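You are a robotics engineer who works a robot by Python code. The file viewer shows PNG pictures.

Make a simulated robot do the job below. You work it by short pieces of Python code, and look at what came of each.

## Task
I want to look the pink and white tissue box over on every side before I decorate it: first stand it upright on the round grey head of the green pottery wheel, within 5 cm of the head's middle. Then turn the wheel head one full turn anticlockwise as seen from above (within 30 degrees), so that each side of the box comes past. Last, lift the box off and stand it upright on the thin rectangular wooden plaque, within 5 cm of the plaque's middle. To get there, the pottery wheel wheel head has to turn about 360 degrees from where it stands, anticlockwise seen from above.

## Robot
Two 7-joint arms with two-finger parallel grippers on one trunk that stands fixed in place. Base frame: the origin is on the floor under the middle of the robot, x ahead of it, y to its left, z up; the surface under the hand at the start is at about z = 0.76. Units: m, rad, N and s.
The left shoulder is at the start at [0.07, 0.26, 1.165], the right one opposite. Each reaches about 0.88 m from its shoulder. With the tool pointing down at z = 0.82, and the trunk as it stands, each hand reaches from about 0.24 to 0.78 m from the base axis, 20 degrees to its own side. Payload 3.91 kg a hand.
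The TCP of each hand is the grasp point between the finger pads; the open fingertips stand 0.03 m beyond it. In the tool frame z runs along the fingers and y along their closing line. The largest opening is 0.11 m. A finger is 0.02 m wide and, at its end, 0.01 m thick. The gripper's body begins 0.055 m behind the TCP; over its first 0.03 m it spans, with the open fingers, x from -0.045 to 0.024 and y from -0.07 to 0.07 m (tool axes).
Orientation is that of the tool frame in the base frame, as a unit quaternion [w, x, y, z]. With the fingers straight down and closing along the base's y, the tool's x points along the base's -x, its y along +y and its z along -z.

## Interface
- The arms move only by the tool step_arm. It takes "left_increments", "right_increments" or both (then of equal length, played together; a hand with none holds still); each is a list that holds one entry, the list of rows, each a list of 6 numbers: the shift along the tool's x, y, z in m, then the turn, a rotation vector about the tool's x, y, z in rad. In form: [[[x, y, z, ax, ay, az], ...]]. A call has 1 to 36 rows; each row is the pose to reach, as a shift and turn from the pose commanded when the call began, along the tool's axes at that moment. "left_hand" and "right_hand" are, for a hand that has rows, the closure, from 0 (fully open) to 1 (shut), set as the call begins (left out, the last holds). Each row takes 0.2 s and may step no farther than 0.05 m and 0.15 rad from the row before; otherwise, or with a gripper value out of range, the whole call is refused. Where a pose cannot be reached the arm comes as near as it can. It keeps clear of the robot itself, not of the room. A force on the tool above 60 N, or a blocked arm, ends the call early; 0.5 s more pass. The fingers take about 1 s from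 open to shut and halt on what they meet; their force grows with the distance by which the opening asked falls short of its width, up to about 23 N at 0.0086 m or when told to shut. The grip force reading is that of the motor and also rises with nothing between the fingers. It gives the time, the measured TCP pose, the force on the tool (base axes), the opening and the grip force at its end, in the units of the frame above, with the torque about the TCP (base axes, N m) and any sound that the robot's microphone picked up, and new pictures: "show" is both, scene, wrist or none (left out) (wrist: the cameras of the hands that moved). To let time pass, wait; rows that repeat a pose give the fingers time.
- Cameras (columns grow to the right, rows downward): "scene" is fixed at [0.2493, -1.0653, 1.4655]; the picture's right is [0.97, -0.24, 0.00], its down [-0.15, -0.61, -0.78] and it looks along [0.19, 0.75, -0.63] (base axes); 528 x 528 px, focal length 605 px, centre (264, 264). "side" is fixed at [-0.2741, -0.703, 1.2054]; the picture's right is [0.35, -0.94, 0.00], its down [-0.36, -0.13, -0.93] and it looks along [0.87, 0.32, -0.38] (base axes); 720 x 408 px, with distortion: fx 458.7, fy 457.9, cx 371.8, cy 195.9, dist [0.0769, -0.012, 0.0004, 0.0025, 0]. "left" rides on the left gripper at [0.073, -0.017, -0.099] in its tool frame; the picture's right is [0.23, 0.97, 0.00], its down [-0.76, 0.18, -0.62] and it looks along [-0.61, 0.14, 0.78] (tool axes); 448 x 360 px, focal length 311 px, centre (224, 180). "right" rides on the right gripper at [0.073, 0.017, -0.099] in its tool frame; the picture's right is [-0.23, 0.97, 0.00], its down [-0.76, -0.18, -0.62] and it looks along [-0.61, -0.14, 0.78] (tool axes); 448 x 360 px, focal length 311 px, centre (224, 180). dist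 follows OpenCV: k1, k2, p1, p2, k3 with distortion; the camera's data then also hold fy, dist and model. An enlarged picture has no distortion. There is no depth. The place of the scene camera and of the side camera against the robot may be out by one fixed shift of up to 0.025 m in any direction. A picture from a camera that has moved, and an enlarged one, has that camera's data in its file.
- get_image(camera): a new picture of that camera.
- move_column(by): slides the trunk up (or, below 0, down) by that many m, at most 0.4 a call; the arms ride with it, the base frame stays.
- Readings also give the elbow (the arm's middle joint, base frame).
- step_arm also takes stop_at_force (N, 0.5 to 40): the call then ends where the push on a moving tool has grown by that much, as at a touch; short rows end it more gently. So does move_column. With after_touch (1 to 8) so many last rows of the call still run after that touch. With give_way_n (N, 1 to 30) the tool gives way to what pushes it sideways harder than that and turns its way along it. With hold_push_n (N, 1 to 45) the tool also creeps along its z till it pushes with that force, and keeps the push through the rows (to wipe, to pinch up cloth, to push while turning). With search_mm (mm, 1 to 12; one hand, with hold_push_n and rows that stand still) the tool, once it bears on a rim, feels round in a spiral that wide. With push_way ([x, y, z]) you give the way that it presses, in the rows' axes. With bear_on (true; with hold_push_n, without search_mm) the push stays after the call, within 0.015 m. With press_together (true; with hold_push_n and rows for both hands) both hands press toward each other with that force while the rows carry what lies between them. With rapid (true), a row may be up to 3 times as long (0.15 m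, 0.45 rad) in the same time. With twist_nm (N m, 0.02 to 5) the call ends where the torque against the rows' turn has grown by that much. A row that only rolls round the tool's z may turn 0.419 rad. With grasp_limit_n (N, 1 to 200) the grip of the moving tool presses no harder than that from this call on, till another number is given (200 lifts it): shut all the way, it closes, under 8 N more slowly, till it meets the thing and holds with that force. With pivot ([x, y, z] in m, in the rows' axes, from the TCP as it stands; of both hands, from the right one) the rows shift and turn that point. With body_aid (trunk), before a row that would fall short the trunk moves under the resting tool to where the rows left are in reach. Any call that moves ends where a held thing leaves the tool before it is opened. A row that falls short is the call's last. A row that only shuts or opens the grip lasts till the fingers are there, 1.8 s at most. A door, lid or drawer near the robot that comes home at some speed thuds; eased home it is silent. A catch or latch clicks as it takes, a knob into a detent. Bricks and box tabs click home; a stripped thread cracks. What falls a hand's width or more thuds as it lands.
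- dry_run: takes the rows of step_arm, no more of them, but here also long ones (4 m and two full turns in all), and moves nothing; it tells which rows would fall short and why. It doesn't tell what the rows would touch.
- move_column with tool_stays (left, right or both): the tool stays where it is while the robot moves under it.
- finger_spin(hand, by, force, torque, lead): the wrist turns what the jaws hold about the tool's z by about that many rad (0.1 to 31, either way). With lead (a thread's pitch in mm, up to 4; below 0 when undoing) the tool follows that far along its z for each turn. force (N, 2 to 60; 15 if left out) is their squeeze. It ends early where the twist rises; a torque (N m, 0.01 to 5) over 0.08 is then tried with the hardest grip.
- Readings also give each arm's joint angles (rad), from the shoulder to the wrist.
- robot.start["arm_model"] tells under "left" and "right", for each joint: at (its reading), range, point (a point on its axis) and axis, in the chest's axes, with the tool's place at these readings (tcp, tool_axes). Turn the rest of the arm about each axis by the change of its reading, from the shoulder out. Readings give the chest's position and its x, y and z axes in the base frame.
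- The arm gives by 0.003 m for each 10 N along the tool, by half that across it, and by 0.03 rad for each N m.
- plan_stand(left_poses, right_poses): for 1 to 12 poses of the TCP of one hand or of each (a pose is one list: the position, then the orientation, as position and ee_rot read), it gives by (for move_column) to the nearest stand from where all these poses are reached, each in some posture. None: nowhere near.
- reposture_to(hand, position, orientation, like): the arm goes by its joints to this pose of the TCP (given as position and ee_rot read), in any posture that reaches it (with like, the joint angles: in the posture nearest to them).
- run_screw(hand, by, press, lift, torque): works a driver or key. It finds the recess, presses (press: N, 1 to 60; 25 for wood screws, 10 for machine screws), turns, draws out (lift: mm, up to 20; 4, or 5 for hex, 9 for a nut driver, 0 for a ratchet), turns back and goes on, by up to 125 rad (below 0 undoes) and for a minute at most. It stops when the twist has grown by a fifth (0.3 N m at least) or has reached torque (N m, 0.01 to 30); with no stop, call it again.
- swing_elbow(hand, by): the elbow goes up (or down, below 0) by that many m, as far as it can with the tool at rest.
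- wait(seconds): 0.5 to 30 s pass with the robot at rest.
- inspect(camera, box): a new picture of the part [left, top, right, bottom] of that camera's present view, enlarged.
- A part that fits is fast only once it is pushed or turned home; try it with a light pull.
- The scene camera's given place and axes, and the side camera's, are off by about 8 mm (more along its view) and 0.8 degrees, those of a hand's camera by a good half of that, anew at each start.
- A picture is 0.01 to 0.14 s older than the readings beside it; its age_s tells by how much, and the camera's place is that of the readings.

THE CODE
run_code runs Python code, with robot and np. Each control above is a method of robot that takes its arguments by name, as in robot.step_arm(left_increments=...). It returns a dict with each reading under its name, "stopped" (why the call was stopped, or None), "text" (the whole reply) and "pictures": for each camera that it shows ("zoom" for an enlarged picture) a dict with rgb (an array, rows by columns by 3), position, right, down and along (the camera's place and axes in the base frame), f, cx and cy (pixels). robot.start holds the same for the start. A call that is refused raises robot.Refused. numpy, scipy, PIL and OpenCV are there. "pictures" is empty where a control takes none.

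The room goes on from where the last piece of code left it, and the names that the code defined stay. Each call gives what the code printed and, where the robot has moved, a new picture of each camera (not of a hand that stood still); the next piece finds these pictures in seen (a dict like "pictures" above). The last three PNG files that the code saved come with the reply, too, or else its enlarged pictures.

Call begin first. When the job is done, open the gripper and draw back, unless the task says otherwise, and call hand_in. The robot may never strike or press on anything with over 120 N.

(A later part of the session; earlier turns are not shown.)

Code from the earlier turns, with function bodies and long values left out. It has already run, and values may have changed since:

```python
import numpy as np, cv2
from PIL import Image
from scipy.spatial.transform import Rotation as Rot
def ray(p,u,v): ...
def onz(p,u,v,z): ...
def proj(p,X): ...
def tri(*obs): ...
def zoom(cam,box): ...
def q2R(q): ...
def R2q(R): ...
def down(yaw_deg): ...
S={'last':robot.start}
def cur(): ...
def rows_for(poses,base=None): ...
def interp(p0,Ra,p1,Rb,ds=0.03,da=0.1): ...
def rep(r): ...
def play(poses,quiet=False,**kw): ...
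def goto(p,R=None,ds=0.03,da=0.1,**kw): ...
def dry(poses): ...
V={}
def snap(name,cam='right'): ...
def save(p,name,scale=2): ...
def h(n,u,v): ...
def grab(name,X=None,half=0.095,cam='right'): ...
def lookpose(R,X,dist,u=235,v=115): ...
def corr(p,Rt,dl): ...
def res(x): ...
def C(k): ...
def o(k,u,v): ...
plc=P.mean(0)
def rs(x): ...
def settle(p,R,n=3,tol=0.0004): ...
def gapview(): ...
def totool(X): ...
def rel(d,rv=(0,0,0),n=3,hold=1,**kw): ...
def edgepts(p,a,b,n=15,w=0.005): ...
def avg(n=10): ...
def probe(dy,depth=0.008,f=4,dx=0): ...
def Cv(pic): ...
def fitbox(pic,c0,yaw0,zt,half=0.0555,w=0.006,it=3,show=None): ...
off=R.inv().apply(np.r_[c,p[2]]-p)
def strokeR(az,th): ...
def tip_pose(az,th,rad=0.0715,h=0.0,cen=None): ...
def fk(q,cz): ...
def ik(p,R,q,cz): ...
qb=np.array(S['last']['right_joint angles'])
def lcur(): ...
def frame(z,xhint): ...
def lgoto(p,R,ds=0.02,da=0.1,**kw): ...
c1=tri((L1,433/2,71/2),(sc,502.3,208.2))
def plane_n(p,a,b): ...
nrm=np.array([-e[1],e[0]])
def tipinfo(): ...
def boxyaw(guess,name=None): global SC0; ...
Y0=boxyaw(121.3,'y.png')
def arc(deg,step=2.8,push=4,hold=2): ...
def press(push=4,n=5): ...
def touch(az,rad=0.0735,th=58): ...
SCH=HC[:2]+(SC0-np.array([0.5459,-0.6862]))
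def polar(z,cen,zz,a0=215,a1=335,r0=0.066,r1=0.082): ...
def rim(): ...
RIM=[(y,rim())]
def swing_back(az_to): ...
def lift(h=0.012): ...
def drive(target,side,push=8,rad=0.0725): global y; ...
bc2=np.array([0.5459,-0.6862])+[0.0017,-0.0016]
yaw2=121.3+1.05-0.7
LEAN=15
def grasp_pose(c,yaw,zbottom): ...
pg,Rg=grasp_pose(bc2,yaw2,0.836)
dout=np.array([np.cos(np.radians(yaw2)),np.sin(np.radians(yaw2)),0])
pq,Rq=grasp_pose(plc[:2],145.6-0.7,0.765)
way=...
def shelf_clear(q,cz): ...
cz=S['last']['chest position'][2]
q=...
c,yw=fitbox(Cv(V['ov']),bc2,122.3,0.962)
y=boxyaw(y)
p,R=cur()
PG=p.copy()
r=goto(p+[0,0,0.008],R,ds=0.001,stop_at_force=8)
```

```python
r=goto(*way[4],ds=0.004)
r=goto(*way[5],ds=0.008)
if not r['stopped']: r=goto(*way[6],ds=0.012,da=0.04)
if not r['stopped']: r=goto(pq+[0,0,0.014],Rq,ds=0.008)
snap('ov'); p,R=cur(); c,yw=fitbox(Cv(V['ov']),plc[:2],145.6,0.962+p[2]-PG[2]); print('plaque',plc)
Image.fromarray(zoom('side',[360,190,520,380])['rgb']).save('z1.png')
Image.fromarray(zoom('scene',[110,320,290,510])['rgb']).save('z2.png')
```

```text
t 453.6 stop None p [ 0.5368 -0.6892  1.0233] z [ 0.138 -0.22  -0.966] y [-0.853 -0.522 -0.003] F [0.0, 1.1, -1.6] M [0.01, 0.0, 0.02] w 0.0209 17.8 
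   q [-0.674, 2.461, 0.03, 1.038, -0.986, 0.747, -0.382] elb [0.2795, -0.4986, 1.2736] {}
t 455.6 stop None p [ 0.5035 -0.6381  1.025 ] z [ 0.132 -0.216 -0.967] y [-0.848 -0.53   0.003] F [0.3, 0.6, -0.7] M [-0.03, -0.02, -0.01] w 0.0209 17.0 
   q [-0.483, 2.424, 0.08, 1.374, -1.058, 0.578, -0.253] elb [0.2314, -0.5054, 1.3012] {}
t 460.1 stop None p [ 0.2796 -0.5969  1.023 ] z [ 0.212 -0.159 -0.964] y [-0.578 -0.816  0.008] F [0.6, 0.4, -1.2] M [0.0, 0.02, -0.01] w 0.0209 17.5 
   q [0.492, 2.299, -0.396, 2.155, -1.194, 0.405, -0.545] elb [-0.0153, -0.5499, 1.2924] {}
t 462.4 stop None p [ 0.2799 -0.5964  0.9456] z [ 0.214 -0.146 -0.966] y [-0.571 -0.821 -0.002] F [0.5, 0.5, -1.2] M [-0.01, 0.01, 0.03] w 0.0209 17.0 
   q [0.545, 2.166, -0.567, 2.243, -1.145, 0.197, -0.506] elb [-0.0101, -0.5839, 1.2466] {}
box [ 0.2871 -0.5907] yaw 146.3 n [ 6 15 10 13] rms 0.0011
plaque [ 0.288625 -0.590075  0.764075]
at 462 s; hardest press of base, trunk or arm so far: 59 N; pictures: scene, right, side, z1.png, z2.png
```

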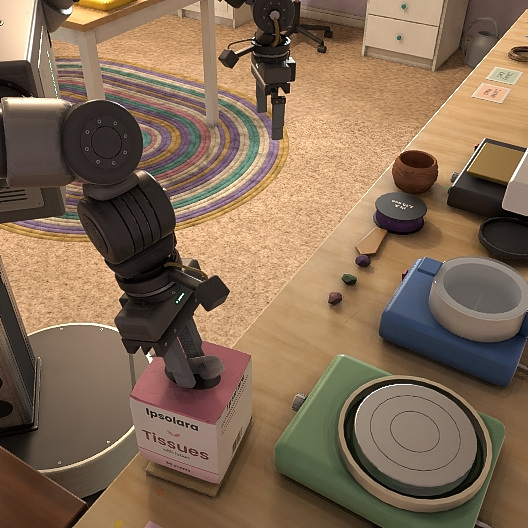

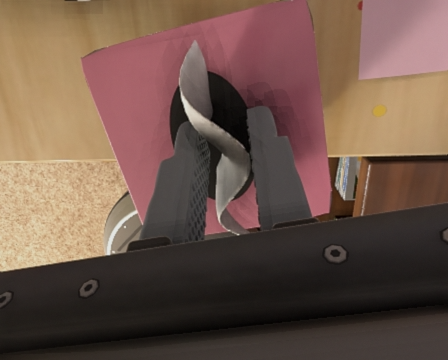

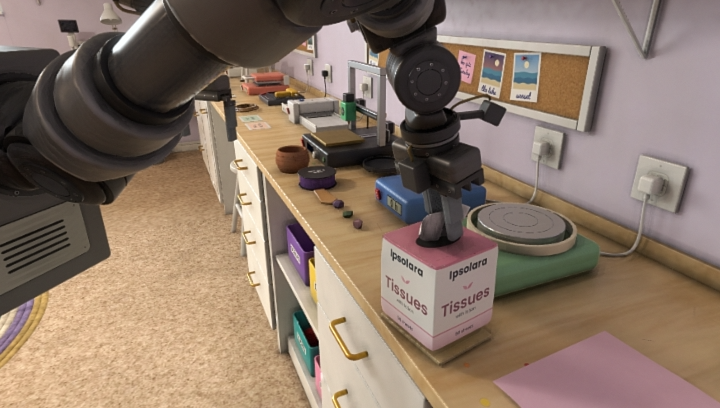

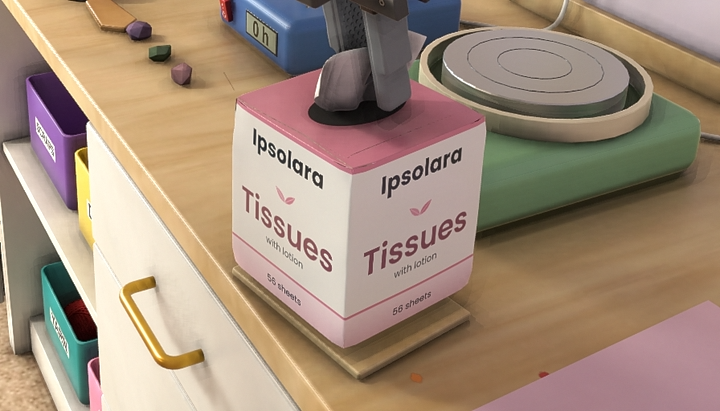

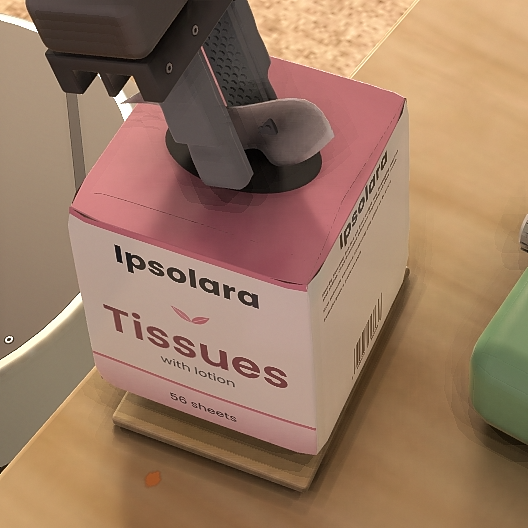

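```python
p,R=cur()
r=goto(p+[0.0015,0,-0.021],R,ds=0.001,stop_at_force=3)
dn=list(map(float,cur()[1].inv().apply([0,0,-0.0006])))
r=robot.wait(seconds=0.6); S['last']=r; print(r['right_mean force'])
for i in range(5):
    if r['right_mean force'][2]>-0.3: break
    r=robot.step_arm(right_increments=[[dn+[0,0,0]]*5]); S['last']=r
    print(r['right_position'],r['right_mean force'])
if r['right_mean force'][2]>-0.3:
    r=robot.step_arm(right_increments=[[[0]*6]*6],right_hand=0.3); S['last']=r; rep(r)
    p,R=cur(); r=goto(p+[0,0,0.085],R,ds=0.008)
    r=robot.wait(seconds=1.0); S['last']=r
    snap('ov'); c,yw=fitbox(Cv(V['ov']),plc[:2],145.6,0.891); print('from plaque middle',(c-plc[:2]).round(4))
```

```text
t 466.6 stop stopped in row 18 (right hand): the force on the tool changed by as much as was asked; the commanded pose now lies on the row's line, as far along as the tool got p [ 0.2813 -0.5985  0.9322] z [ 0.214 -0.146 -0.966] y [-0.571 -0.821 -0.002] F [-0.5, -0.3, -2.2] M [-0.01, 0.0, -0.01] w 0.0209 17.6 
   q [0.548, 2.14, -0.602, 2.246, -1.134, 0.155, -0.508] elb [-0.0075, -0.5895, 1.2373] {}
[0.33, 0.24, -1.75]
[0.2801, -0.5981, 0.9314] [0.17, 0.11, 0.1]
t 470.2 stop None p [ 0.2799 -0.5973  0.93  ] z [ 0.216 -0.14  -0.966] y [-0.571 -0.821 -0.008] F [-0.3, 0.2, 0.2] M [-0.01, 0.0, 0.02] w 0.0773 0.0 
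   q [0.555, 2.14, -0.613, 2.244, -1.131, 0.155, -0.513] elb [-0.0079, -0.5879, 1.2388] {}
t 473.0 stop None p [ 0.2792 -0.5969  1.0154] z [ 0.216 -0.14  -0.966] y [-0.571 -0.821 -0.008] F [0.3, 0.0, 0.7] M [-0.01, 0.0, 0.02] w 0.0773 0.1 
   q [0.506, 2.276, -0.414, 2.159, -1.192, 0.393, -0.552] elb [-0.0211, -0.5557, 1.2808] {}
box [ 0.2873 -0.5906] yaw 145.6 n [15 15 15 15] rms 0.0007
from plaque middle [-0.0013 -0.0005]
at 474 s; hardest press of base, trunk or arm so far: 59 N; pictures: scene, right, side
```

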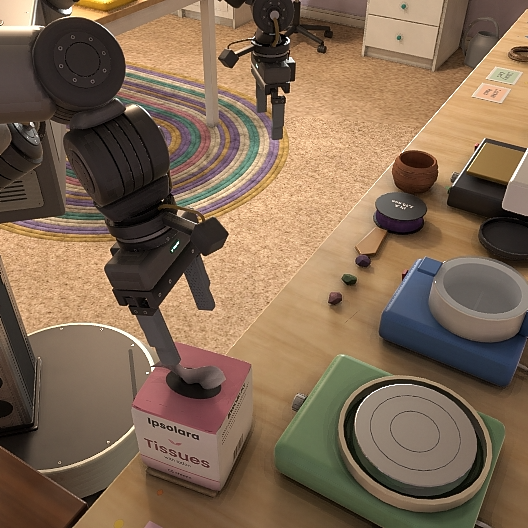

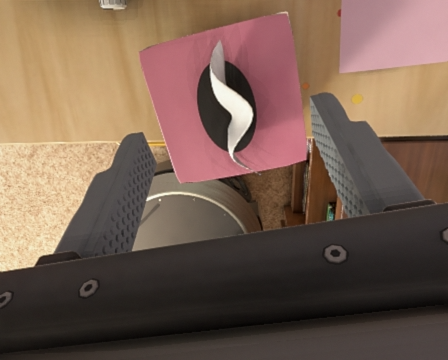

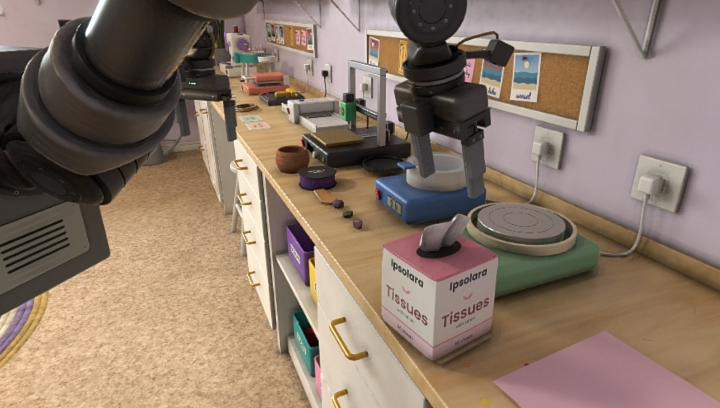

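```python
r=robot.step_arm(right_increments=[[[0]*6]*3],right_hand=0.0); S['last']=r
r=robot.move_column(by=0.1); S['last']=r; rep(r)
r=robot.wait(seconds=2); S['last']=r
Image.fromarray(zoom('side',[360,190,610,380])['rgb']).save('z1.png')
Image.fromarray(zoom('scene',[110,320,330,528])['rgb']).save('z2.png')
zf=rim()
Image.fromarray(np.vstack([polar(z,SCH,0.836) for z in (RIM[-1][1],zf)])).save('pol.png')
```

```text
t 476.9 stop None p [ 0.2808 -0.5978  1.1146] z [ 0.216 -0.14  -0.966] y [-0.571 -0.821 -0.008] F [-0.3, 0.4, 0.4] M [0.03, 0.0, 0.03] w 0.11 0.1 
   q [0.506, 2.278, -0.415, 2.157, -1.189, 0.393, -0.552] elb [-0.0201, -0.5571, 1.384] {}
at 479 s; hardest press of base, trunk or arm so far: 59 N; pictures: scene, right, left, side, z1.png, z2.png, pol.png
```

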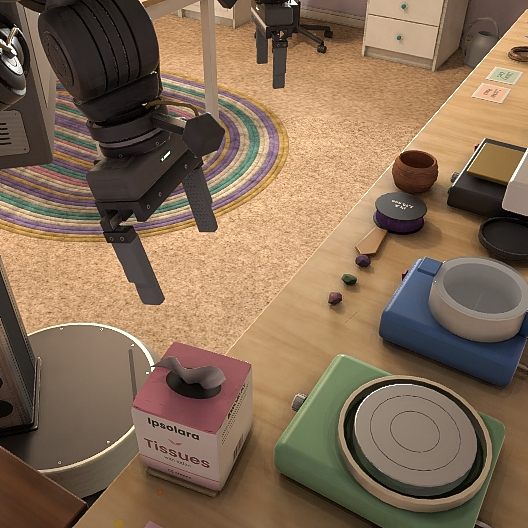

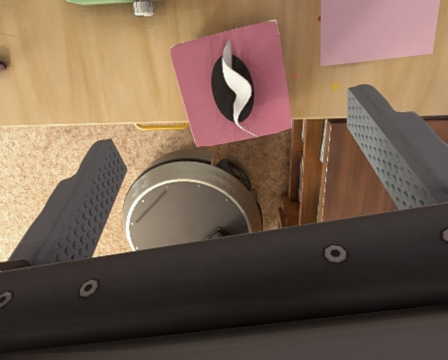

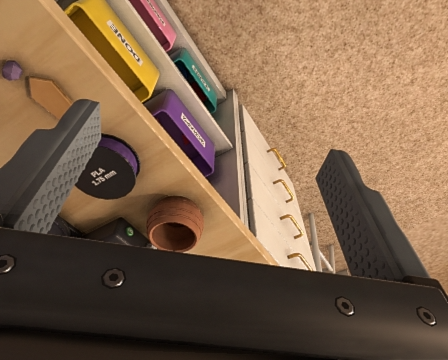

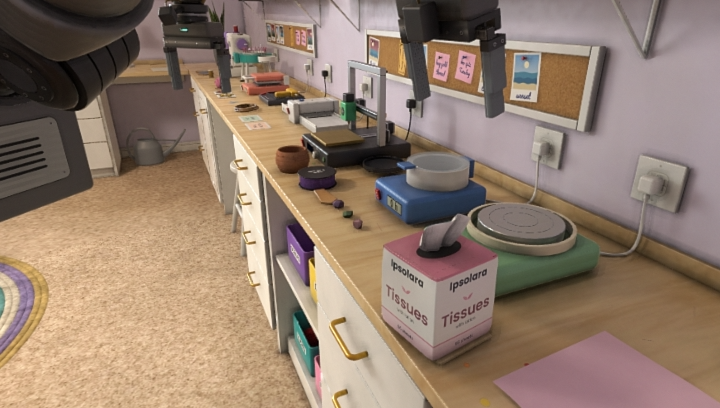

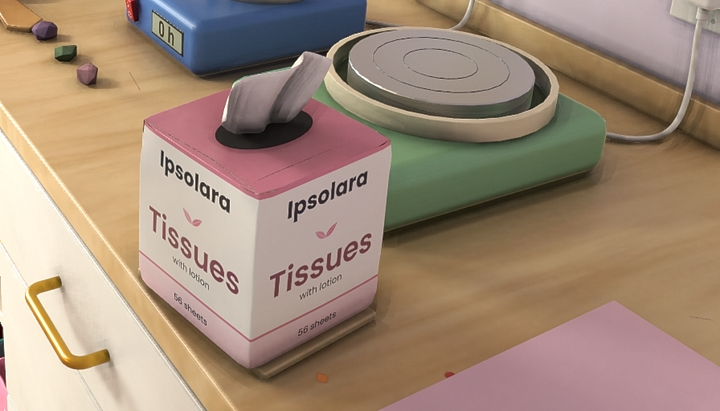

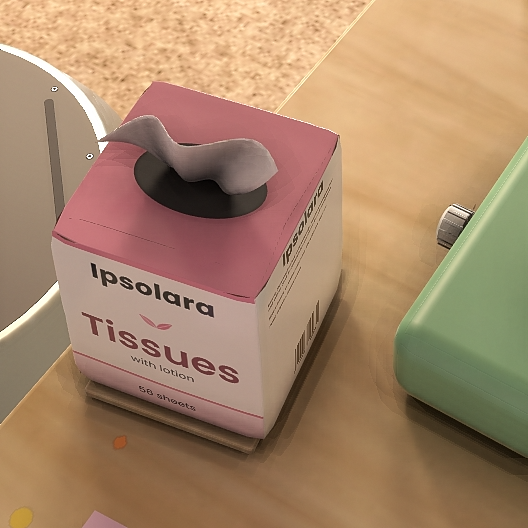

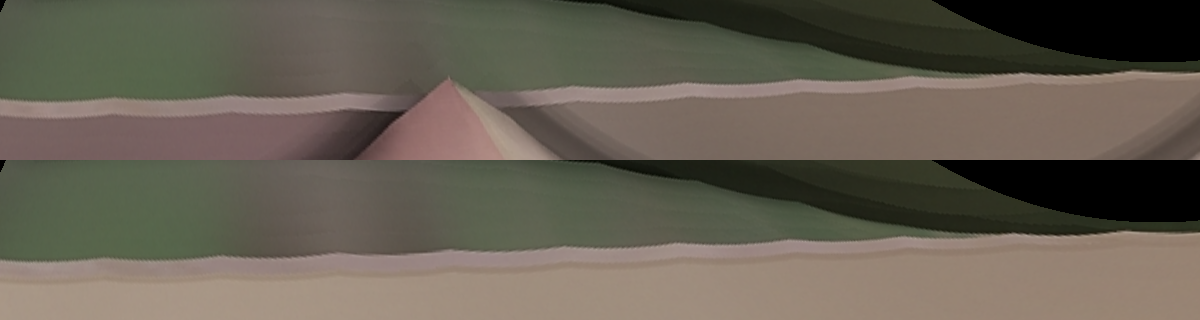

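Request:
hand_in()

```text
Handed in.
```

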